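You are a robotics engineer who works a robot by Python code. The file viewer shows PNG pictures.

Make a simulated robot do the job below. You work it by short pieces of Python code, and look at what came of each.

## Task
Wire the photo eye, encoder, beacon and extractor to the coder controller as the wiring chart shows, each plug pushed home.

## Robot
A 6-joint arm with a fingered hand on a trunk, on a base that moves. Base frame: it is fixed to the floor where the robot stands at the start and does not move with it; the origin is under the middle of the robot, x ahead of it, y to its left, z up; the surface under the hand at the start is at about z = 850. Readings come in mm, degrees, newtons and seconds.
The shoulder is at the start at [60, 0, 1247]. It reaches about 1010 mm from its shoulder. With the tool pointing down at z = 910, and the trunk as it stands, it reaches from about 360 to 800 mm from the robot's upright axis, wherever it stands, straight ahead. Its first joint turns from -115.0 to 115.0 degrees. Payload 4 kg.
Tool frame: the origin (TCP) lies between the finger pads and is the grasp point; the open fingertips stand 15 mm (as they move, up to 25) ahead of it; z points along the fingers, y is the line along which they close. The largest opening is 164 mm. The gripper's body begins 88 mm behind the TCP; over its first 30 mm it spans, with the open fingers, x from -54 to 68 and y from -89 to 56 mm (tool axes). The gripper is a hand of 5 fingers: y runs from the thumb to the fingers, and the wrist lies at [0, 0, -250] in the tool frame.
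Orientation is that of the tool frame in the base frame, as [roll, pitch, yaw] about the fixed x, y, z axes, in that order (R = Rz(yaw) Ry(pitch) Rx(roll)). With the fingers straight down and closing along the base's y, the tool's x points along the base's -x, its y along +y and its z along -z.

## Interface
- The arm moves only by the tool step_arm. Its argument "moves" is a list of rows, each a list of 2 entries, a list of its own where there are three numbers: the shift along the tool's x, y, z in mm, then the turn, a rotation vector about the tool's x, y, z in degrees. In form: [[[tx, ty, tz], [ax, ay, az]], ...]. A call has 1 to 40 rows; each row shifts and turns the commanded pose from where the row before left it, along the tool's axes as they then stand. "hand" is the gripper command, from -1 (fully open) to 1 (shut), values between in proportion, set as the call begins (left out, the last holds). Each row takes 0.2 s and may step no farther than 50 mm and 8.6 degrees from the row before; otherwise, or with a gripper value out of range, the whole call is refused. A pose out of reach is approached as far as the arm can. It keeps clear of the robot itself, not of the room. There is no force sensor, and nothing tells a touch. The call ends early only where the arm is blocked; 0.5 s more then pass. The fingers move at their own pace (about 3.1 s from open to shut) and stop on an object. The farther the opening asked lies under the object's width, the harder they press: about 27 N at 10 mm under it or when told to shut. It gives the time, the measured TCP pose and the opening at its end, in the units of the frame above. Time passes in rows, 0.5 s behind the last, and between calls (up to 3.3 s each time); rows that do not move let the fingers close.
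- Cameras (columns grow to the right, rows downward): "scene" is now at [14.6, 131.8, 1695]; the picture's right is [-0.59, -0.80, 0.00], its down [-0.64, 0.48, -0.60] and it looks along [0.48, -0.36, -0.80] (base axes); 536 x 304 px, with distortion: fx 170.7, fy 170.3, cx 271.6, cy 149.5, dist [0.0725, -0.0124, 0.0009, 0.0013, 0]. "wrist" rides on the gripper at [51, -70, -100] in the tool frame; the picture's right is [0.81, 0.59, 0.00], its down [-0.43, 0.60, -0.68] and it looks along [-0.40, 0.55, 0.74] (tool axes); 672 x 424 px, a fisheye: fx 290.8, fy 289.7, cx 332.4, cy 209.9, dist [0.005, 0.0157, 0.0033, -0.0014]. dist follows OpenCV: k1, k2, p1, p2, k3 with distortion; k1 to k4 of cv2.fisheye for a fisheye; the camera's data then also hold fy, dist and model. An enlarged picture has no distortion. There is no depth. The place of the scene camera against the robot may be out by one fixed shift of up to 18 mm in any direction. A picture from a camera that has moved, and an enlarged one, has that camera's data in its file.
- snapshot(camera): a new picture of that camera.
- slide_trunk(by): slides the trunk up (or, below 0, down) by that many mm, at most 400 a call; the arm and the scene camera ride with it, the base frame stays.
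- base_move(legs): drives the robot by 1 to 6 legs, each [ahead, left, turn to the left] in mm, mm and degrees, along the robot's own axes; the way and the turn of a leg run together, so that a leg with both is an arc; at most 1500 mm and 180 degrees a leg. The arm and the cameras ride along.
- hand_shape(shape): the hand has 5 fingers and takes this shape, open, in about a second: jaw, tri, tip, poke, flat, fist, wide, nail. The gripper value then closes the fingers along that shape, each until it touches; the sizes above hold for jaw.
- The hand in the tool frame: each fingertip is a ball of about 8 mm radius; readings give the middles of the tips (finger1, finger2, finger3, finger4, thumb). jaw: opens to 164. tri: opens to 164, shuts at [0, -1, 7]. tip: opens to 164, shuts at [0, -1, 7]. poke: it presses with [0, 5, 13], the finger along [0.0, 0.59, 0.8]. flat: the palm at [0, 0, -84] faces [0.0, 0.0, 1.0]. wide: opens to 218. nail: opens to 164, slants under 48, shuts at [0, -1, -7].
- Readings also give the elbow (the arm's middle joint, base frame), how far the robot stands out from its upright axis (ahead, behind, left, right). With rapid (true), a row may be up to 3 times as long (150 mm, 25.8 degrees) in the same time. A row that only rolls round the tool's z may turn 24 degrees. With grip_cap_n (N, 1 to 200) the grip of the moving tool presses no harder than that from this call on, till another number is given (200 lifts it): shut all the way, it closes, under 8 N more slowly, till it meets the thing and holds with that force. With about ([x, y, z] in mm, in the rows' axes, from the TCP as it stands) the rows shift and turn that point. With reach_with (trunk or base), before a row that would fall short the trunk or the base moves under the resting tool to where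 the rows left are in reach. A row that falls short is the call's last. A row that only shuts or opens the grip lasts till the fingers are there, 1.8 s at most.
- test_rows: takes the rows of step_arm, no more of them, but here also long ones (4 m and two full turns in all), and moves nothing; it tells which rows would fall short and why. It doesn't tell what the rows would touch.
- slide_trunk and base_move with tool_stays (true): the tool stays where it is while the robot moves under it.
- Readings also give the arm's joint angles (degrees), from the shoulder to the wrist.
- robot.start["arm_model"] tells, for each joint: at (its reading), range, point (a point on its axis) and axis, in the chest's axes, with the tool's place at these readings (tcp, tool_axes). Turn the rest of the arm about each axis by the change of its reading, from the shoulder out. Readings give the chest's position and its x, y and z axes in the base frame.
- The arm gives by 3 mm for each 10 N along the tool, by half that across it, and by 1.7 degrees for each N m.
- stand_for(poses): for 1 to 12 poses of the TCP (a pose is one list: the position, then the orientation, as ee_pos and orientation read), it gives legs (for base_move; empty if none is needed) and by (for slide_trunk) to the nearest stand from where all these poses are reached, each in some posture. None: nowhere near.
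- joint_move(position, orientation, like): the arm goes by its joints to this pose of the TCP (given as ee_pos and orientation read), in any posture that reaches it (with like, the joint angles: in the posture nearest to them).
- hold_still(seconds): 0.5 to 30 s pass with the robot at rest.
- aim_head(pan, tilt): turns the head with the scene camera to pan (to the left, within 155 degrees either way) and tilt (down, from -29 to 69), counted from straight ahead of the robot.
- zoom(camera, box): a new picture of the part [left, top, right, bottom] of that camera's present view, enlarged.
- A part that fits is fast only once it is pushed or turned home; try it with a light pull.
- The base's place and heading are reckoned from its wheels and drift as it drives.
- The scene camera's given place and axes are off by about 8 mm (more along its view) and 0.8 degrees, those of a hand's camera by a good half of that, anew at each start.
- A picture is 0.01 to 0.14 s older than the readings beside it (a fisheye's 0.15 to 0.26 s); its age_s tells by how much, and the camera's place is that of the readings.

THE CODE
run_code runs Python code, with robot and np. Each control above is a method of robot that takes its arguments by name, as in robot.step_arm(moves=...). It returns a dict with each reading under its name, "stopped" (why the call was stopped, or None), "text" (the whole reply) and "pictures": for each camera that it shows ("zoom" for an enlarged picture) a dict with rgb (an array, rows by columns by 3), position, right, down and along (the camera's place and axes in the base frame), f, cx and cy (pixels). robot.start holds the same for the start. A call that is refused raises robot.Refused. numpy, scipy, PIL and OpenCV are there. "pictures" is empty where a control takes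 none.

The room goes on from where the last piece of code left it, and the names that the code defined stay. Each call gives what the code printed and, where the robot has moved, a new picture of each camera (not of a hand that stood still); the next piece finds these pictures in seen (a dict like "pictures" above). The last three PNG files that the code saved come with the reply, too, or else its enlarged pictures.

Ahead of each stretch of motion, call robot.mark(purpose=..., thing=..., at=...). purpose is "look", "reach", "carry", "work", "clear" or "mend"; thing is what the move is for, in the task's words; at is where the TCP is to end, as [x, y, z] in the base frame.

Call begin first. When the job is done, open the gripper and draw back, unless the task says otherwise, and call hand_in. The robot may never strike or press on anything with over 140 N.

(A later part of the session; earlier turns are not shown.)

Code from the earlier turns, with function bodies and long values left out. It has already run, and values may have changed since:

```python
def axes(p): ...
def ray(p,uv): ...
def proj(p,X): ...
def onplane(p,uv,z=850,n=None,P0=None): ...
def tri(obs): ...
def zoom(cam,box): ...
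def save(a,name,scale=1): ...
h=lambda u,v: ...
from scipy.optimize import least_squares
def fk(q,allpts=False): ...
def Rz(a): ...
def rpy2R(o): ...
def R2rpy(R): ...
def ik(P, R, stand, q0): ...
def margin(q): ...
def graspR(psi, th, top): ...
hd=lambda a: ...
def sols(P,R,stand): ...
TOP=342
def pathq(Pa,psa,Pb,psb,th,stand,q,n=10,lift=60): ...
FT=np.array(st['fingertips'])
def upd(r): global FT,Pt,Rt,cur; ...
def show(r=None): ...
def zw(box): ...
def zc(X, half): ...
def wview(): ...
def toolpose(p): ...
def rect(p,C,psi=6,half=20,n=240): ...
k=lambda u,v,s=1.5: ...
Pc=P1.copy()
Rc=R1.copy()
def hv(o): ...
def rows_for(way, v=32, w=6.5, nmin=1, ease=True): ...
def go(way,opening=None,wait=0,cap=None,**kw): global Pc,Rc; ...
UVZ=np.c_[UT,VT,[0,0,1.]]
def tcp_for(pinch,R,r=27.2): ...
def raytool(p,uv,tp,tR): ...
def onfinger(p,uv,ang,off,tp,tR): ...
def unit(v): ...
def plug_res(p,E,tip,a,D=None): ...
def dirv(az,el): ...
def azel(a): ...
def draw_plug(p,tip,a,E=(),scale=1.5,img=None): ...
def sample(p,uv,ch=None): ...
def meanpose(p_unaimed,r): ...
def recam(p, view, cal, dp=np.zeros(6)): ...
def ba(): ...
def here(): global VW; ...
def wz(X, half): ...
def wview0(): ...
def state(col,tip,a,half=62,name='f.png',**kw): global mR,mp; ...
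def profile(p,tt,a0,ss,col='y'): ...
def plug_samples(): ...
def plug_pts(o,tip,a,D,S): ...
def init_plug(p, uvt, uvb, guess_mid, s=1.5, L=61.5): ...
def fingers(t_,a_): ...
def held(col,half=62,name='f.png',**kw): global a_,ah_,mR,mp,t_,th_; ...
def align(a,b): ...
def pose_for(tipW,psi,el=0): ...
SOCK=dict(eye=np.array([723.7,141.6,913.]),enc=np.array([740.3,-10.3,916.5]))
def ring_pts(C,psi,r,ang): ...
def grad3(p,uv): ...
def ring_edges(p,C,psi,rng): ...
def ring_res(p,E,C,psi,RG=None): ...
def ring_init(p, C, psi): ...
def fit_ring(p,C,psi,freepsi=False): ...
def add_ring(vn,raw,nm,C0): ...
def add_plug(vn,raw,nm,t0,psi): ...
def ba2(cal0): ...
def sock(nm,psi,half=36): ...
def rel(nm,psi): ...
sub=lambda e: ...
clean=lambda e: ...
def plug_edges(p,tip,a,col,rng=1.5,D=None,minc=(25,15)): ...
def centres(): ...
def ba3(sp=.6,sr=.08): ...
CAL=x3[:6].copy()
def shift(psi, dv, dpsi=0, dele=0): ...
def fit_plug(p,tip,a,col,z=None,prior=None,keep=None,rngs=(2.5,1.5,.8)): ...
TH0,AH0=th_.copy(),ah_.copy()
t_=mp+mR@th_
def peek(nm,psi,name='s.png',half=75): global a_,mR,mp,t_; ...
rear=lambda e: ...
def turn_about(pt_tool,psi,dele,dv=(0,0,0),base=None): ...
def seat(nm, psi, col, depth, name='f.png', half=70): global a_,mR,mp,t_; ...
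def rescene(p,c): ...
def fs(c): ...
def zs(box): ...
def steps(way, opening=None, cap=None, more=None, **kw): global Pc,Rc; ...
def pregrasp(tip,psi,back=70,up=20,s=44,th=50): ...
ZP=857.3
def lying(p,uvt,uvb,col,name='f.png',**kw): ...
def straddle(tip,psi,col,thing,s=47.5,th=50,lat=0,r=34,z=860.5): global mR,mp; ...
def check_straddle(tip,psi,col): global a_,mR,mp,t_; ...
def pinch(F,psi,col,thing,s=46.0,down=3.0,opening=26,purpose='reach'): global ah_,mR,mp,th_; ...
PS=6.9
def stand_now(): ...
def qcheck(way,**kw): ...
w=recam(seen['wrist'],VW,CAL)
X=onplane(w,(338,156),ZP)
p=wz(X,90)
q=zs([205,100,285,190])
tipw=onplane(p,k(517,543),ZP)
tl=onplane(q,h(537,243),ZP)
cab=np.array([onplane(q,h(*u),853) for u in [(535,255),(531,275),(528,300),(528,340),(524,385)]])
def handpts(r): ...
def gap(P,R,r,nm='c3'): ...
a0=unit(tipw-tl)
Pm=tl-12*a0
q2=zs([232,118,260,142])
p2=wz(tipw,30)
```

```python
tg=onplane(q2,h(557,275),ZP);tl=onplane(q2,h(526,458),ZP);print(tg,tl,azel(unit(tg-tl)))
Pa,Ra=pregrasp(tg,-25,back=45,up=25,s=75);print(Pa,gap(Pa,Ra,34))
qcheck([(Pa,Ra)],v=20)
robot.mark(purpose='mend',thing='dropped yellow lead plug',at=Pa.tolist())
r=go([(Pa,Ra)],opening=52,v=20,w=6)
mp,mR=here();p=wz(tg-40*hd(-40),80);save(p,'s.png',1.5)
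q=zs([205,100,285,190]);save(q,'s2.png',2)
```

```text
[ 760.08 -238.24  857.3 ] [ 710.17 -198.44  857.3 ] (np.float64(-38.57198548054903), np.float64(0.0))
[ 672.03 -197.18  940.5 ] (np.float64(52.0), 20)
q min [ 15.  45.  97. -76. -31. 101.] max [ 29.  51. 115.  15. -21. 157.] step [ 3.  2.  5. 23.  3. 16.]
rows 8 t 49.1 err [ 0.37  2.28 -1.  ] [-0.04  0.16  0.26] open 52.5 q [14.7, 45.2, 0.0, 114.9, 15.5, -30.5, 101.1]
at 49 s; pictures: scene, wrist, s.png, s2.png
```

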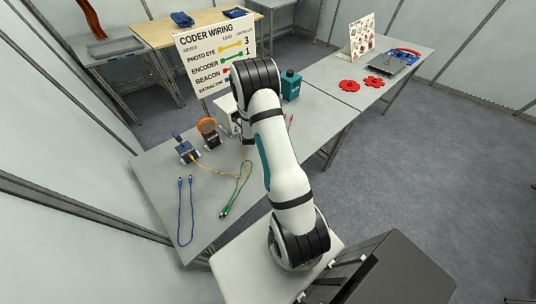

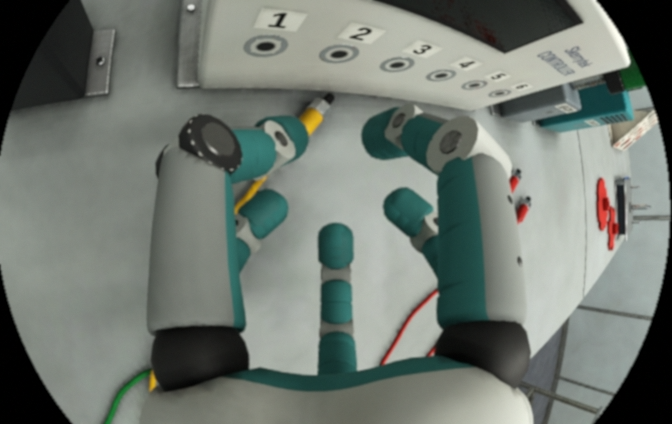

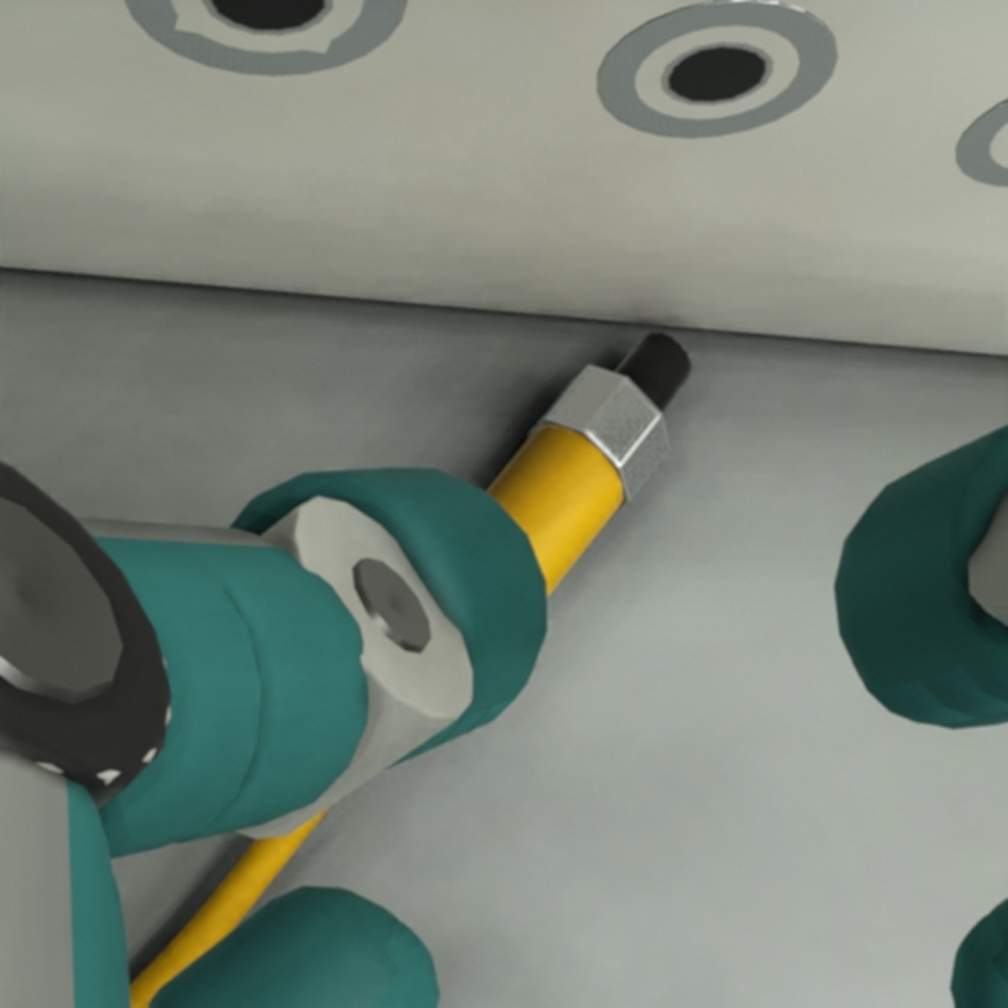

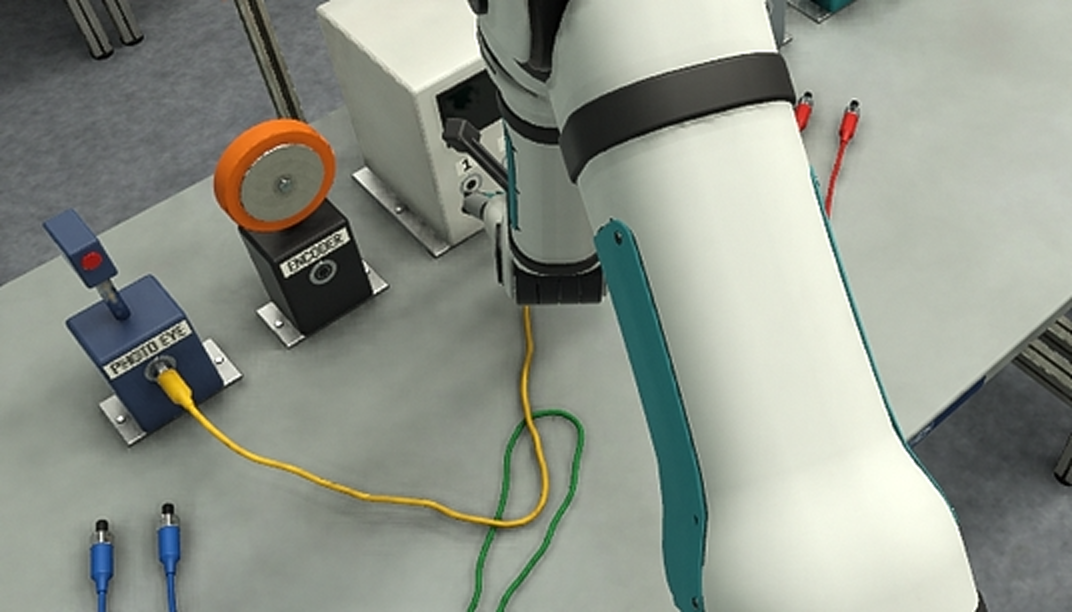

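```python
t0=onplane(p,k(668,358),ZP);b0=onplane(p,k(582,462),ZP)
t,a,E,sd=fit_plug(p,t0,hd(-39),'y',prior=lambda t,a:np.r_[(t[2]-ZP)/.3,a[2]*600],rngs=(2,1.2,.8));print(t0,t,azel(a),len(E),sd);save(draw_plug(p,t,a,E),'f.png')
for nm in ('c1','c2','c3','c4','c5','c6'): sock(nm,PS,24)
tip=t;psi=azel(a)[0]
print('nose to face',-(tip-SOCK['c3'])@hd(PS))
for ps in (psi,psi+10,psi+18):
  for s in (46,60,72):
    for th in (50,54):
        R=graspR(ps,th,TOP);Pm=tip-s*hd(psi);Pm[2]=859.5;print(round(ps),s,th,[gap(tcp_for(Pm,R,r_),R,r_) for r_ in (34,30)])
```

```text
[ 761.59 -233.86  857.3 ] [ 762.27 -234.01  856.93] (np.float64(-37.71327556544647), np.float64(-1.486628252862875)) 43 0.11537701681298267
socket c1 [ 757.49 -163.69  917.57] 109 0.66
socket c2 [ 762.88 -209.37  917.58] 131 0.63
socket c3 [ 768.2  -254.97  917.73] 131 0.54
socket c4 [ 773.52 -300.54  917.83] 132 0.51
socket c5 [ 778.9  -346.19  917.88] 131 0.44
socket c6 [ 784.04 -391.46  918.15] 132 0.39
nose to face 3.3677326086549706
-38 46 50 [(np.float64(-13.5), 20), (np.float64(-9.5), 22)]
-38 46 54 [(np.float64(-12.0), 20), (np.float64(-7.5), 20)]
-38 60 50 [(np.float64(-3.5), 20), (np.float64(0.4), 22)]
-38 60 54 [(np.float64(-2.0), 20), (np.float64(2.5), 20)]
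-38 72 50 [(np.float64(5.0), 20), (np.float64(9.0), 22)]
-38 72 54 [(np.float64(6.5), 20), (np.float64(11.0), 20)]
-28 46 50 [(np.float64(-11.9), 20), (np.float64(-7.3), 20)]
-28 46 54 [(np.float64(-10.1), 20), (np.float64(-5.8), 20)]
-28 60 50 [(np.float64(-1.9), 20), (np.float64(2.6), 20)]
-28 60 54 [(np.float64(-0.2), 20), (np.float64(4.1), 20)]
-28 72 50 [(np.float64(6.6), 20), (np.float64(11.2), 20)]
-28 72 54 [(np.float64(8.4), 20), (np.float64(12.7), 20)]
-20 46 50 [(np.float64(-9.7), 20), (np.float64(-5.4), 20)]
-20 46 54 [(np.float64(-7.8), 20), (np.float64(-3.8), 20)]
-20 60 50 [(np.float64(0.2), 20), (np.float64(4.5), 20)]
-20 60 54 [(np.float64(2.1), 20), (np.float64(6.2), 20)]
-20 72 50 [(np.float64(8.8), 20), (np.float64(13.1), 20)]
-20 72 54 [(np.float64(10.7), 20), (np.float64(14.7), 20)]
at 49 s; pictures: f.png
```

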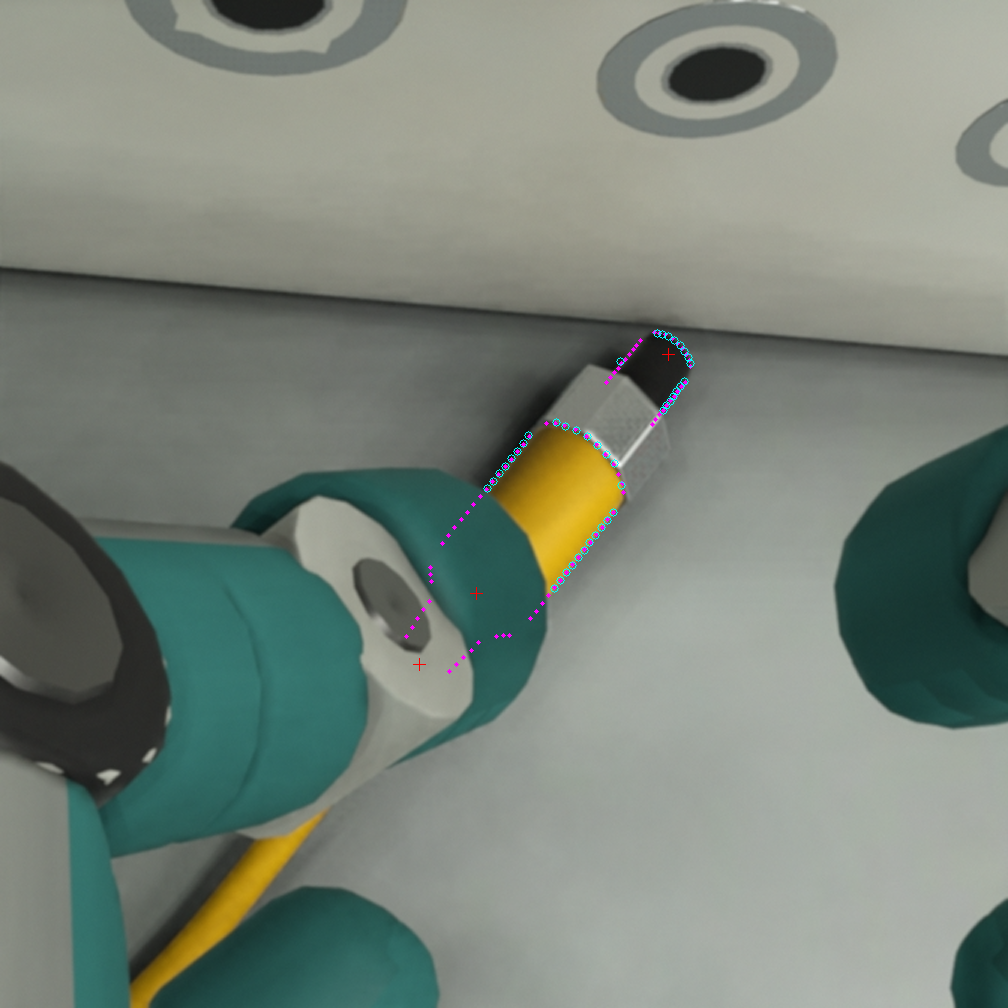

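```python
Rg=graspR(psi+4,50,TOP);Pg=tcp_for(np.array([tip[0],tip[1],860.])-63.5*hd(psi),Rg,r=28);print(gap(Pg,Rg,28))
robot.mark(purpose='mend',thing='dropped yellow lead plug',at=Pg.tolist())
go([(Pg-12*Rg[:,2]+[0,0,16],Rg),(Pg,Rg)],v=16,w=5,opening=40)
D3,F=check_straddle(tip,psi,'y');print(gap(mp,mR,28))
```

```text
(np.float64(6.5), 20)
rows 7 t 51.3 err [-0.79  1.27 -0.75] [-0.04 -0.01  0.22] open 40.7 q [10.6, 57.6, 0.0, 100.3, 35.9, -30.7, 91.4]
fit [ 761.56 -234.89  856.87] [-38.4   -1.59] 65 0.076
[[ 28.24   0.45   6.4 ]
 [  8.07  25.97   6.9 ]
 [-22.4   15.86   5.9 ]
 [-22.45 -16.34   7.  ]
 [  8.88 -25.71   5.9 ]] 
pair along,left,up [-63.98 -15.52   0.99] [-65.88  16.63   0.16]
(np.float64(7.3), 20)
at 51 s; pictures: scene, wrist, f.png
```

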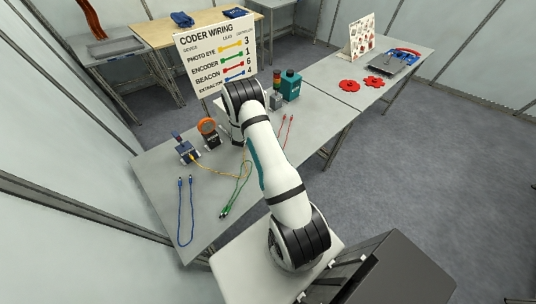

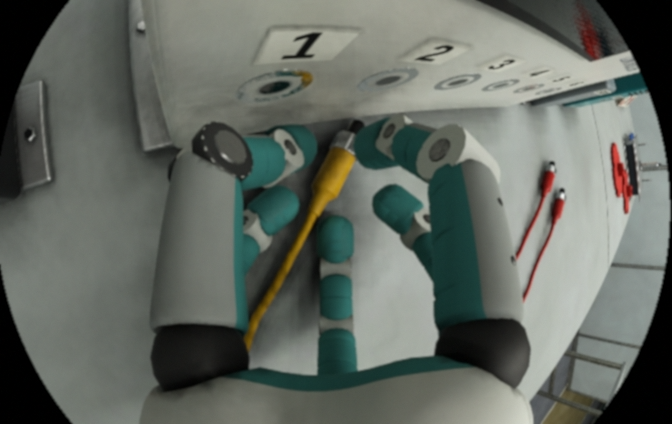

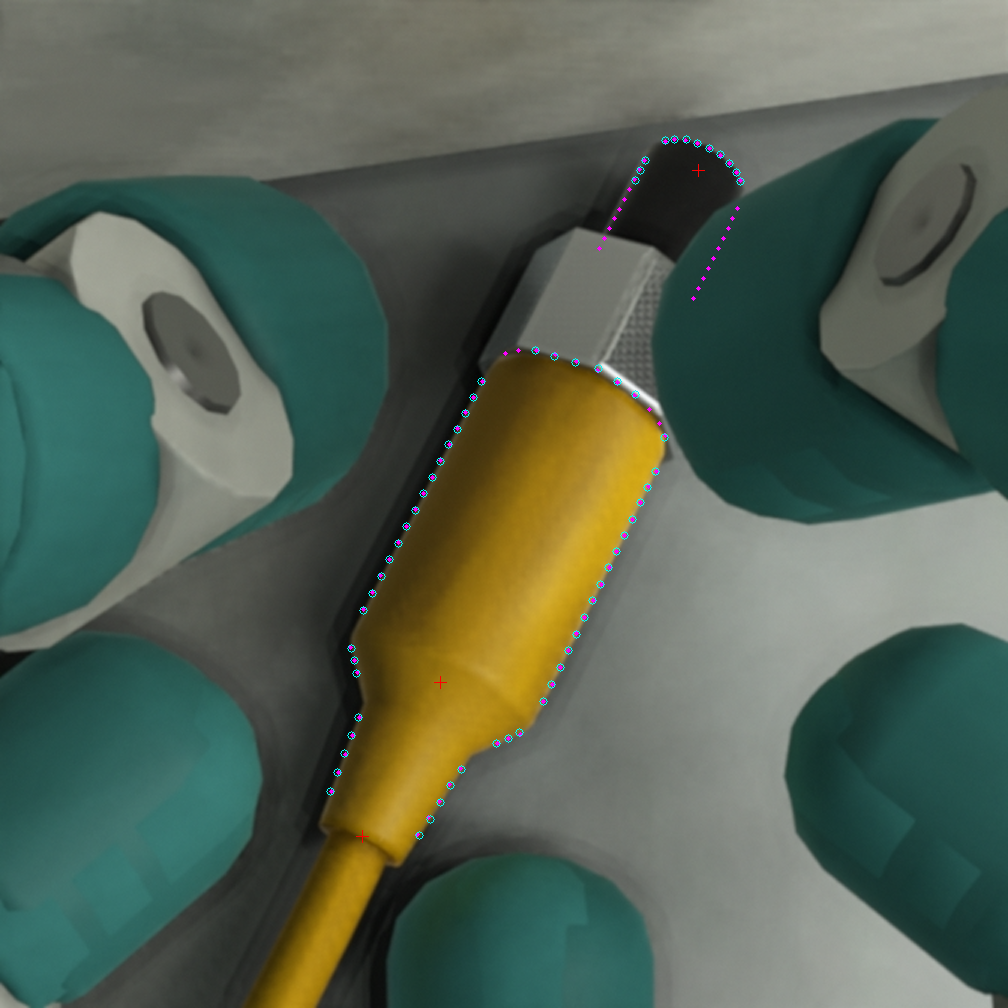

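```python
dv=3.5*hd(psi)+np.array([0,0,-5.5])-0.4*hd(psi+90)
robot.mark(purpose='mend',thing='dropped yellow lead plug',at=(Pc+dv).tolist())
go([(Pc+dv,Rc)],opening=14,wait=4)
mp,mR=here();p=wz(tip-35*hd(psi),70);save(p,'s.png',1.5);print(FT@UVZ)
```

```text
rows 5 t 52.8 err [-0.91  1.83 -0.85] [-0.12 -0.06  0.02] open 18.2 q [10.8, 58.5, 0.0, 99.4, 35.6, -30.8, 91.5]
[[ 10.34  -0.74   3.7 ]
 [  2.64  10.     4.  ]
 [-10.64  10.11   4.8 ]
 [ -9.46  -9.07   4.8 ]
 [  4.17 -12.52   5.8 ]]
at 53 s; pictures: scene, wrist, s.png
```

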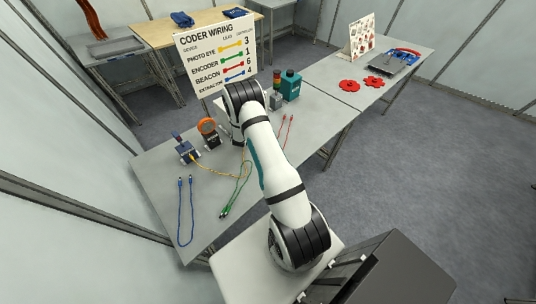

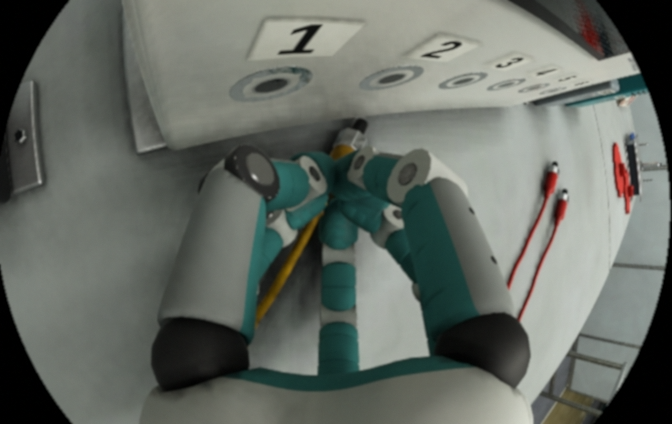

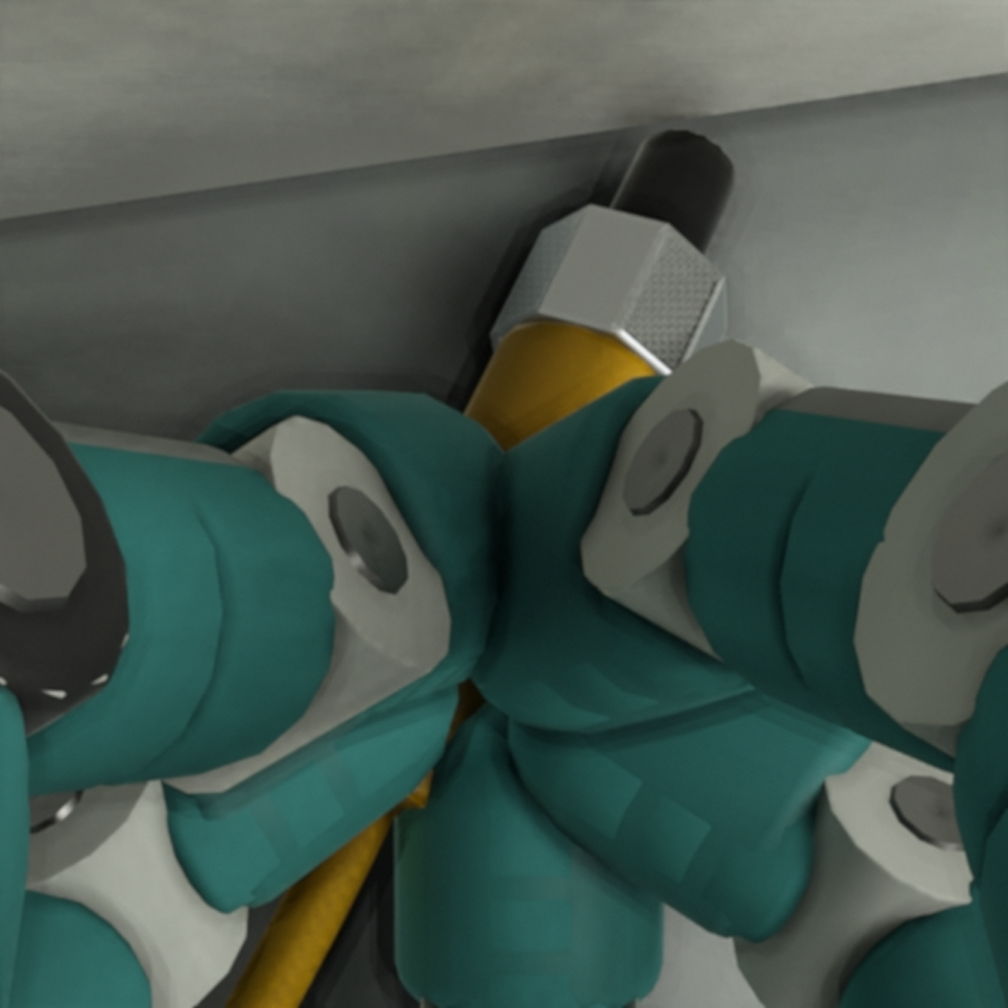

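```python
dv=40*hd(163)+np.array([0,0,1.])
robot.mark(purpose='mend',thing='dropped yellow lead plug',at=(Pc+dv).tolist())
go([(Pc+dv,Rc)],v=12)
mp,mR=here();p=wz(tip+dv-35*hd(psi),70);save(p,'s2.png',1.5);print(FT@UVZ)
go([(Pc+[0,0,7.5]+3*hd(psi),Rc)],opening=52,nmin=3)
mp,mR=here();p=wz(tip+dv-35*hd(psi),70);save(p,'s.png',1.5);print(FT@UVZ)
```

```text
rows 6 t 54.7 err [ 1.44  1.83 -1.75] [-0.09 -0.12  0.19] open 13.4 q [10.3, 56.0, 0.0, 107.0, 32.0, -35.0, 96.4]
[[ 14.64  -0.71   5.8 ]
 [  4.66  13.82   6.8 ]
 [-12.49   8.66   7.6 ]
 [-12.88  -8.92   7.2 ]
 [  5.47 -13.26   6.3 ]]
rows 3 t 55.8 err [-0.43  0.97 -0.05] [-0.07  0.05 -0.06] open 51.7 q [10.5, 54.7, 0.0, 107.3, 32.5, -34.1, 95.6]
[[ 33.18   0.48   5.8 ]
 [  9.51  31.58   5.9 ]
 [-27.24  19.75   5.7 ]
 [-26.72 -20.35   5.8 ]
 [ 10.57 -32.21   6.6 ]]
at 56 s; pictures: scene, wrist, s2.png, s.png
```

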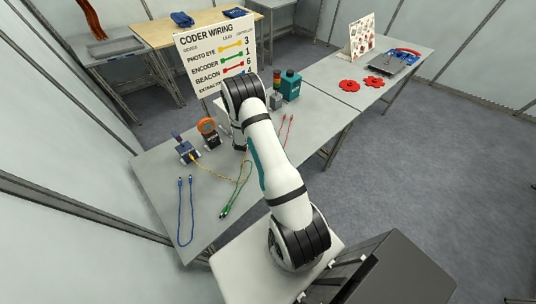

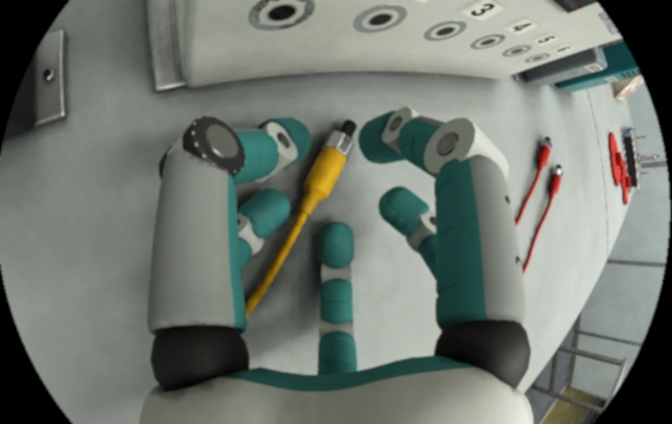

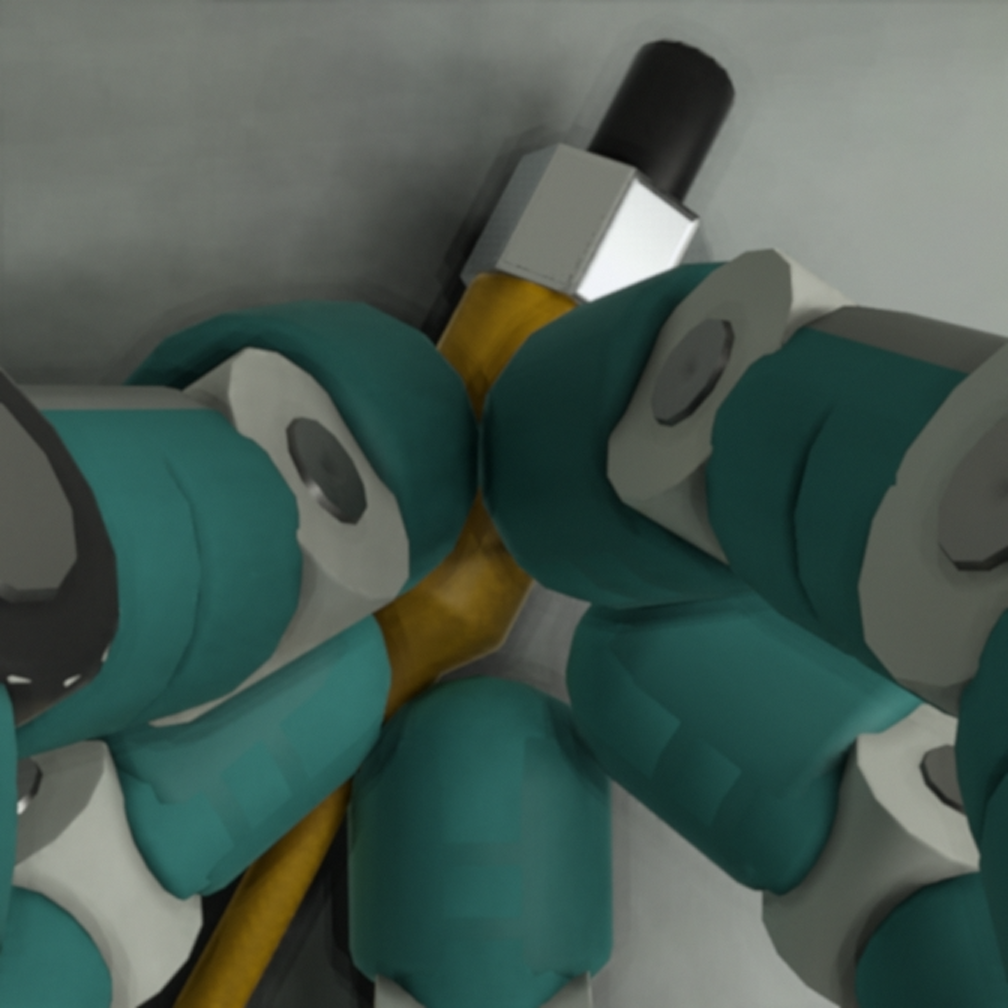

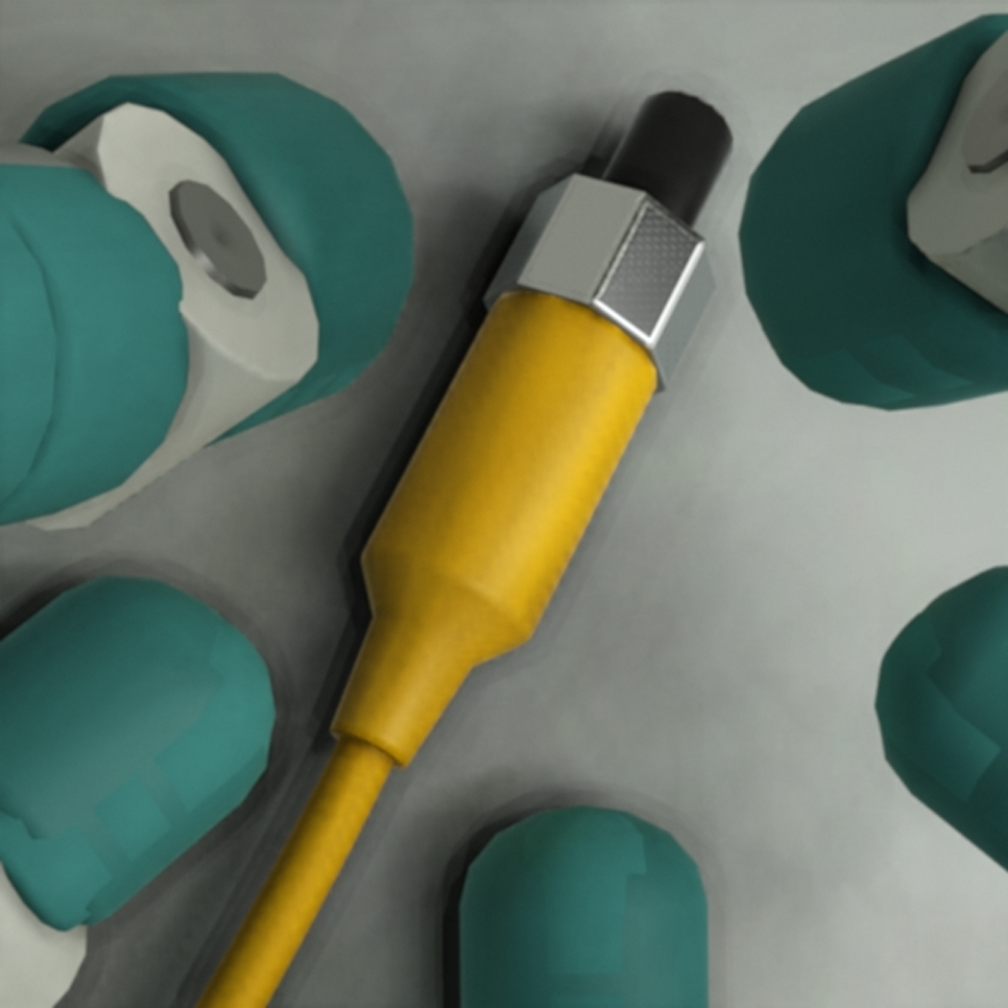

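```python
tip,psi=lying(p,(690,125),(370,745),'y')
Rg=graspR(psi,50,TOP);Pg=tcp_for(np.array([tip[0],tip[1],860.])-46*hd(psi),Rg,r=34);print(gap(Pg,Rg,34))
robot.mark(purpose='mend',thing='dropped yellow lead plug',at=Pg.tolist())
go([(Pg,Rg)],v=8)
D2,F=check_straddle(tip,psi,'y')
m=(F[2]+F[3])/2
if abs(m[1])<3 and abs(m[0]+46)<4:
    G5=pinch(F,psi,'y','dropped yellow lead plug',down=4,purpose='mend')
```

```text
clicks [ 728.1  -224.05  857.3 ] -38.184471911074674 61.22121926142904
fit [ 728.72 -224.61  856.64] [-38.59  -1.31] 76 0.077
(np.float64(18.1), 20)
rows 5 t 57.2 err [ 1.81  0.4  -0.37] [-0.15  0.24  0.2 ] open 51.3 q [9.7, 56.5, 0.0, 102.1, 43.5, -32.4, 88.7]
fit [ 730.83 -225.68  857.15] [-39.15  -2.12] 80 0.081
[[ 34.56  -0.23   6.1 ]
 [ 10.71  32.08   5.8 ]
 [-27.38  21.17   6.8 ]
 [-27.31 -19.18   5.6 ]
 [ 10.57 -32.21   6.6 ]] 
pair along,left,up [-47.66 -21.44   0.19] [-49.09  18.9    0.79]
[ 2.53 -0.64 -4.49]
rows 4 t 58.4 err [ 1.28  0.73 -0.48] [-0.15  0.24  0.2 ] open 33.2 q [9.7, 57.3, 0.0, 101.3, 43.4, -32.4, 88.7]
[[  8.69  -0.86  -2.7 ]
 [  3.23   9.46  -2.2 ]
 [ -8.35  12.11   1.1 ]
 [ -8.71 -13.97   0.7 ]
 [  3.02 -10.27  -1.2 ]]
at 58 s; pictures: scene, wrist, f.png, s.png
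```

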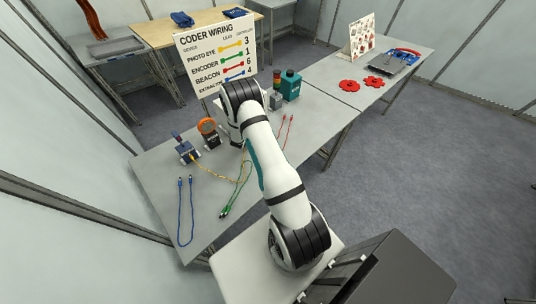

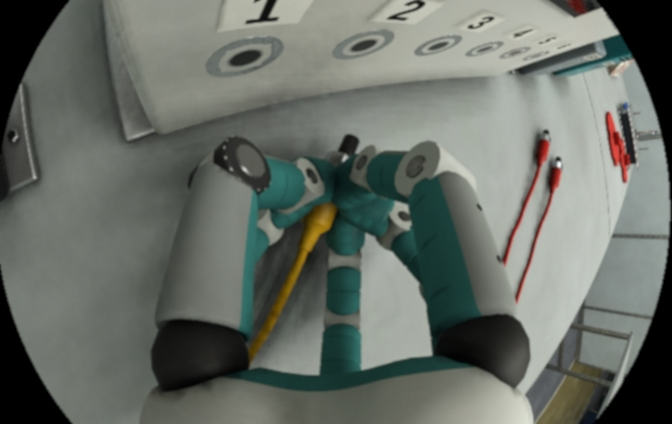

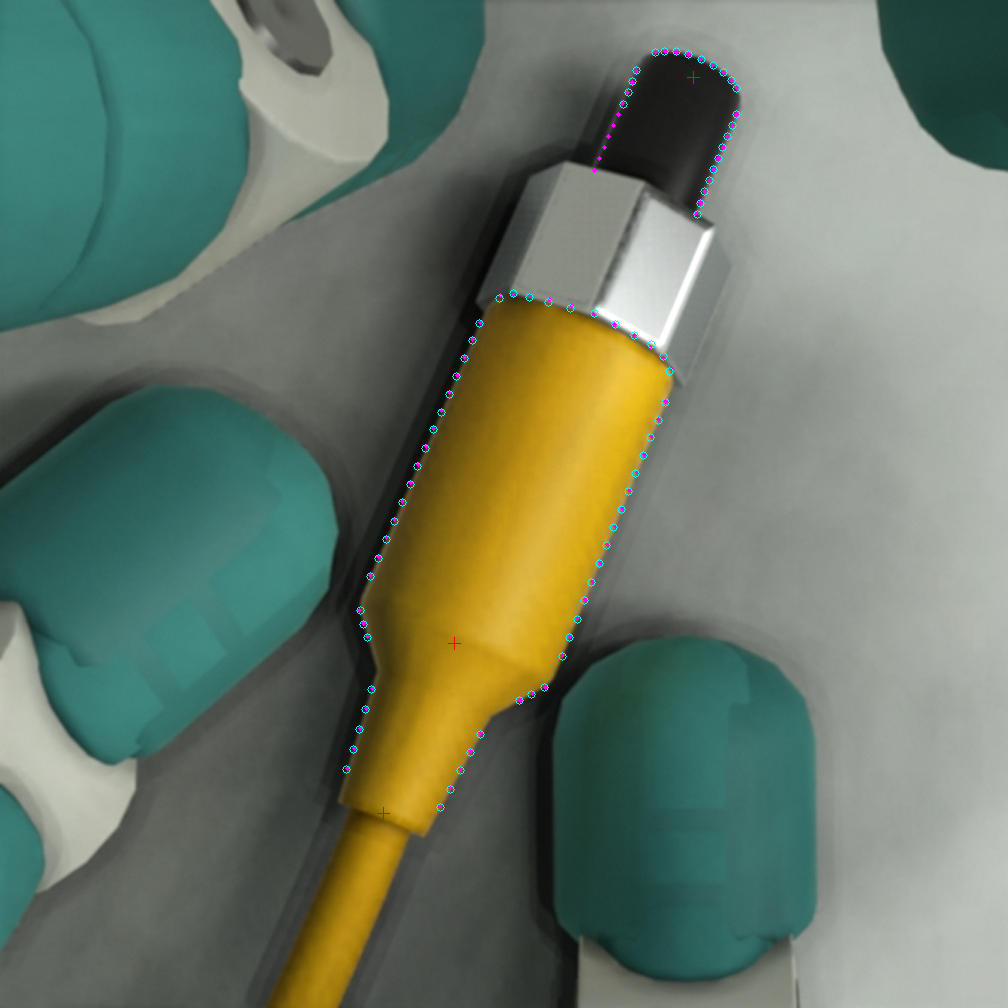

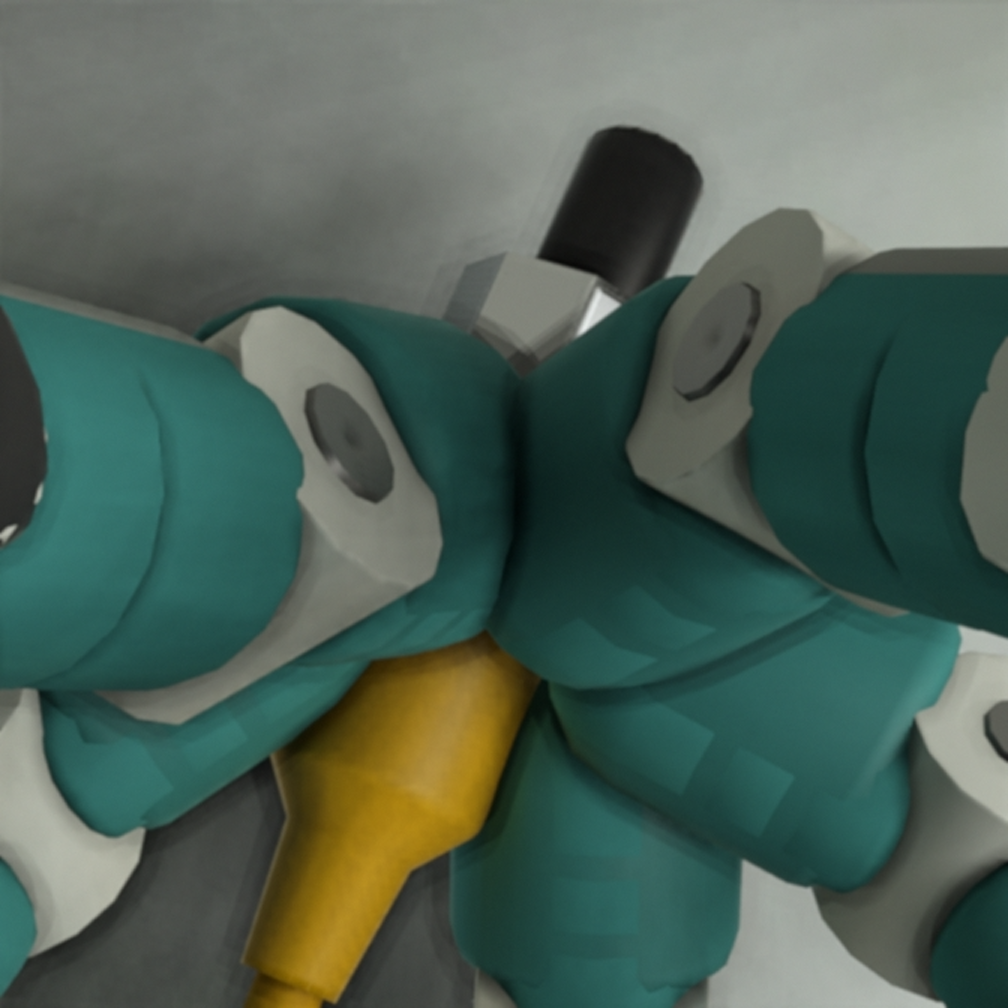

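```python
P2=Pc+np.array([-3,-2,18])
robot.mark(purpose='carry',thing='yellow lead plug to controller socket 3',at=P2.tolist())
r=go([(P2,Rc)],v=8,opening=16)
th_,ah_=TH0.copy(),AH0.copy()
G6=held('y',half=66)
```

```text
rows 5 t 59.9 err [ 1.38  0.73 -1.18] [-0.15  0.24  0.2 ] open 31.9 q [9.9, 54.5, 0.0, 103.2, 44.1, -31.7, 87.7]
tip [ 731.6  -226.44  888.6 ] azel [-37.57   3.04] 47 0.124 | in hand [16.54 -1.03 33.26] [ 0.68 -0.01  0.73]
[[-33.08   0.46  18.63]
 [-35.09  -9.94  14.65]
 [-39.32 -12.77   4.8 ]
 [-40.84  13.51   3.84]
 [-34.24   9.77  13.71]]
at 60 s; pictures: scene, wrist, f.png
```

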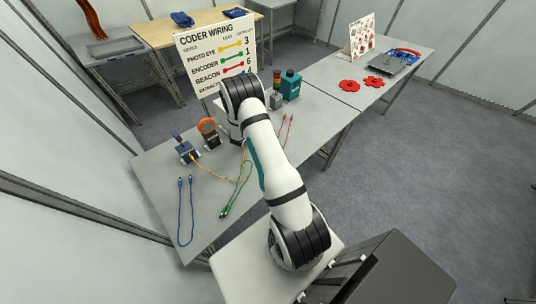

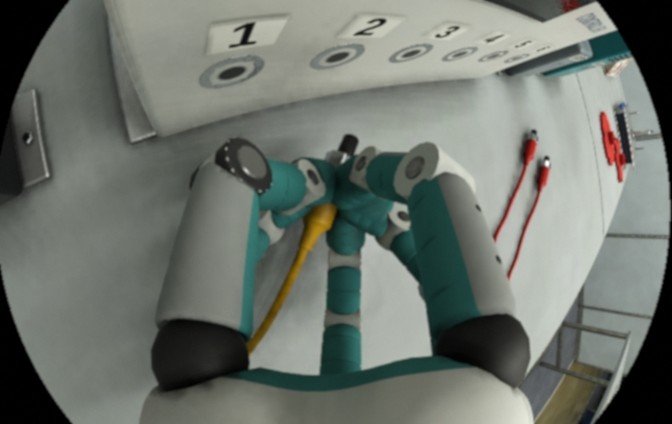

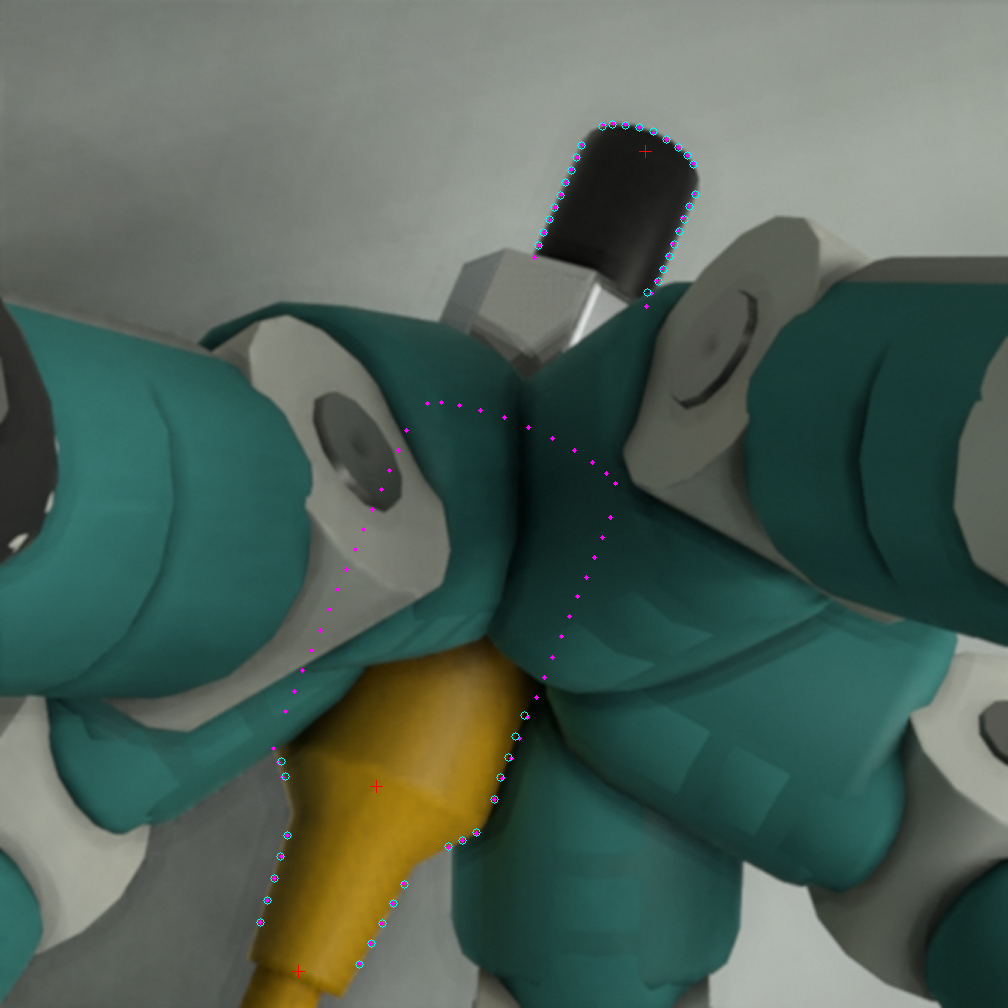

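```python
def pathgap(way,nm,r_=9,**kw):
    rows,PP,RR=rows_for(way,**kw);g=[gap(P,R,r_,nm)[0] for P,R in zip(PP,RR)];print('least gap to the face',min(g));return min(g)
Pe,Re=pose_for(SOCK['c3']-11*hd(PS),PS,-1)
Pm_,Rm_=pose_for(SOCK['c3']-28*hd(PS)+[0,4,-3],PS-12,-1)
way=[(Pm_,Rm_),(Pe,Re)];qcheck(way,v=16,w=6);pathgap(way,'c3',v=16,w=6)
robot.mark(purpose='carry',thing='yellow lead plug to controller socket 3',at=Pe.tolist())
r=go(way,v=16,w=6)
G7=held('y',half=70,rngs=(1.5,.8,.6));Zs=sock('c3',PS);e=rel('c3',PS)
```

```text
q min [ 11.  51.  94. -75. -31.  89.] max [ 30.  54. 105.  40. -22. 154.] step [ 3.  1.  3. 17.  3. 11.]
least gap to the face 23.4
rows 10 t 62.8 err [0.78 1.79 0.92] [0.02 0.06 0.23] open 31.8 q [30.1, 53.7, 0.0, 93.6, -75.6, -26.1, 154.8]
tip [ 757.9  -254.71  917.74] azel [ 6.76 -3.86] 45 0.073 | in hand [16.51 -1.41 33.4 ] [ 0.65 -0.01  0.76]
[[-34.03  -0.27  17.13]
 [-35.77 -10.66  13.  ]
 [-39.51 -13.46   2.94]
 [-41.17  12.82   2.05]
 [-35.03   9.07  12.2 ]]
socket c3 [ 768.69 -255.09  918.16] 55 0.44
tip - socket (along,left,up) [-10.67   1.67  -0.42] axis [-0.14 -3.86]
at 63 s; pictures: scene, wrist, f.png
```

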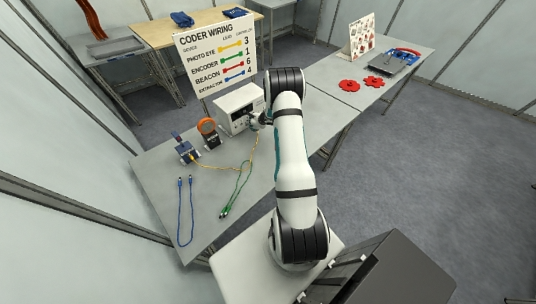

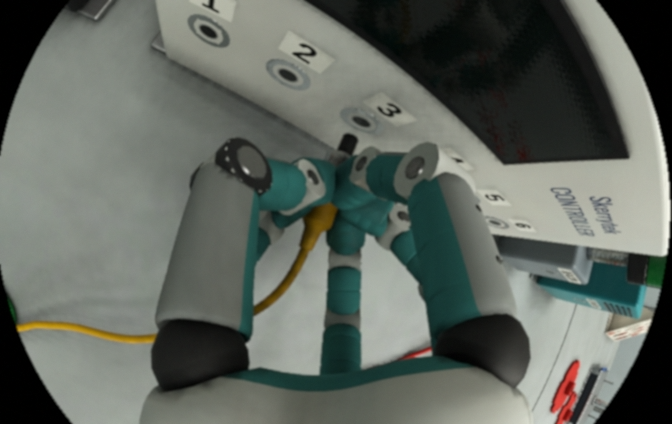

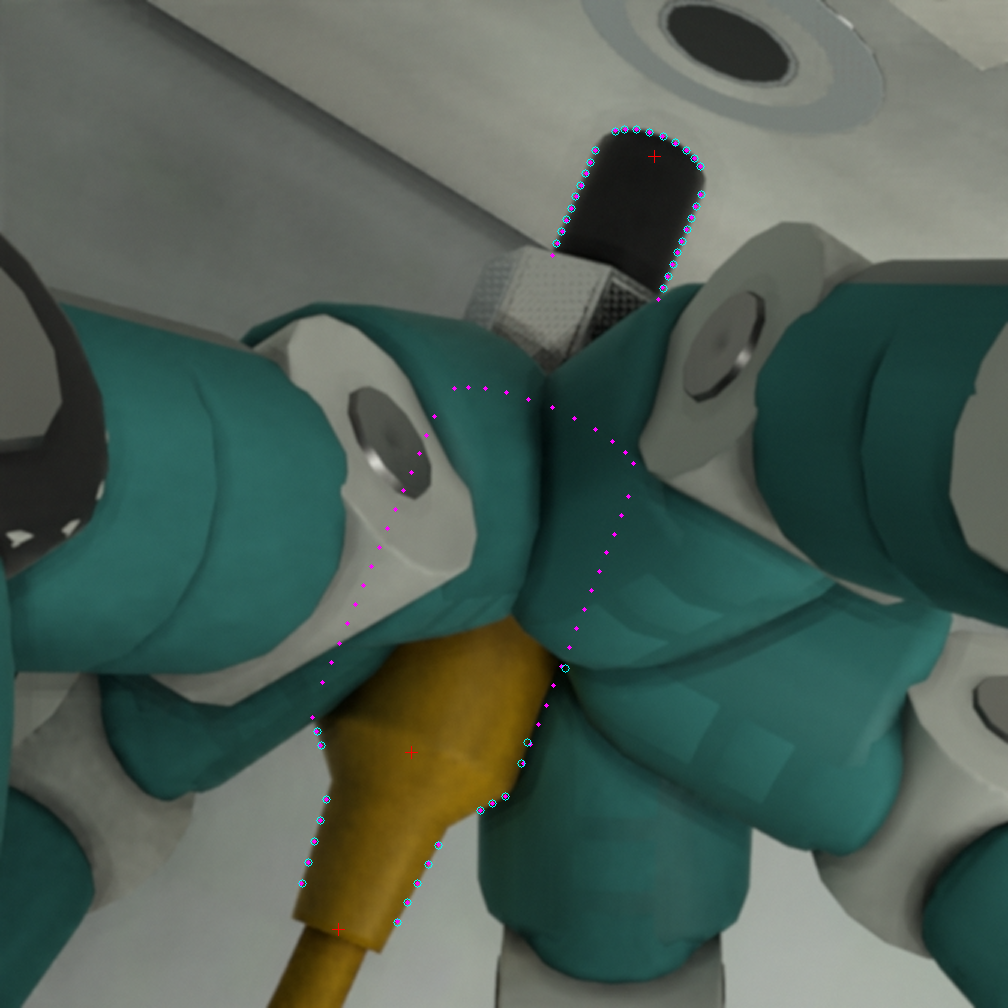

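```python
PSC=6.7;PITCH=45.87
def hole(p,C,psi):
    im=rect(p,C,psi,half=10,n=200).astype(float).mean(2);lo=np.percentile(im,5);hi=np.percentile(im,70)
    from scipy import ndimage as ni
    lab,n=ni.label(im<(lo+hi)/2);j=lab[100,100]
    if j==0: return None
    m=ni.binary_fill_holes(lab==j);cy,cx=ni.center_of_mass(m);sc=199/20
    X=np.array(C)-np.cross([0,0,1.],hd(psi))*(cx/sc-10)-np.array([0,0,1.])*(cy/sc-10)
    return proj(p,X)[0],np.sqrt(m.sum()/np.pi)/sc
def row_fit(target,others):
    obs=[]
    for i in [target]+others:
        C=SOCK['c%d'%target]+(i-target)*PITCH*hd(PSC-90);p=wz(C,26);hh=hole(p,C,PSC)
        if hh: obs.append((i,p,hh[0]));print(' hole',i,round(hh[1],2),end='')
    def f(x):
        r=[]
        for i,p,uv in obs:
            o,d=ray(p,uv);w=x+(i-target)*PITCH*hd(PSC-90)-o;r.append((w-d*(w@d))*(3 if i==target else 1))
        return np.concatenate(r)
    s=least_squares(f,SOCK['c%d'%target]);print('\nrow fit',s.x,np.abs(s.fun).max().round(2));return s.x
C_=row_fit(3,[1,2]);B_=np.c_[hd(PSC),hd(PSC+90),[0,0,1]];print((t_-C_)@B_)
for nm in ('c1','c2'): sock(nm,PSC,30)
print(SOCK['c2']+PITCH*hd(PSC-90),SOCK['c1']+2*PITCH*hd(PSC-90))
```

```text
hole 3 5.0 hole 1 5.03 hole 2 5.05
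row fit [ 768.35 -254.91  918.65] 0.2
[-10.36   1.41  -0.91]
socket c1 [ 758.11 -163.57  918.28] 115 0.6
socket c2 [ 763.39 -209.31  918.23] 127 0.61
[ 768.74 -254.87  918.23] [ 768.81 -254.68  918.28]
at 63 s; pictures: 191_zoom.png, 192_zoom.png, 193_zoom.png
```

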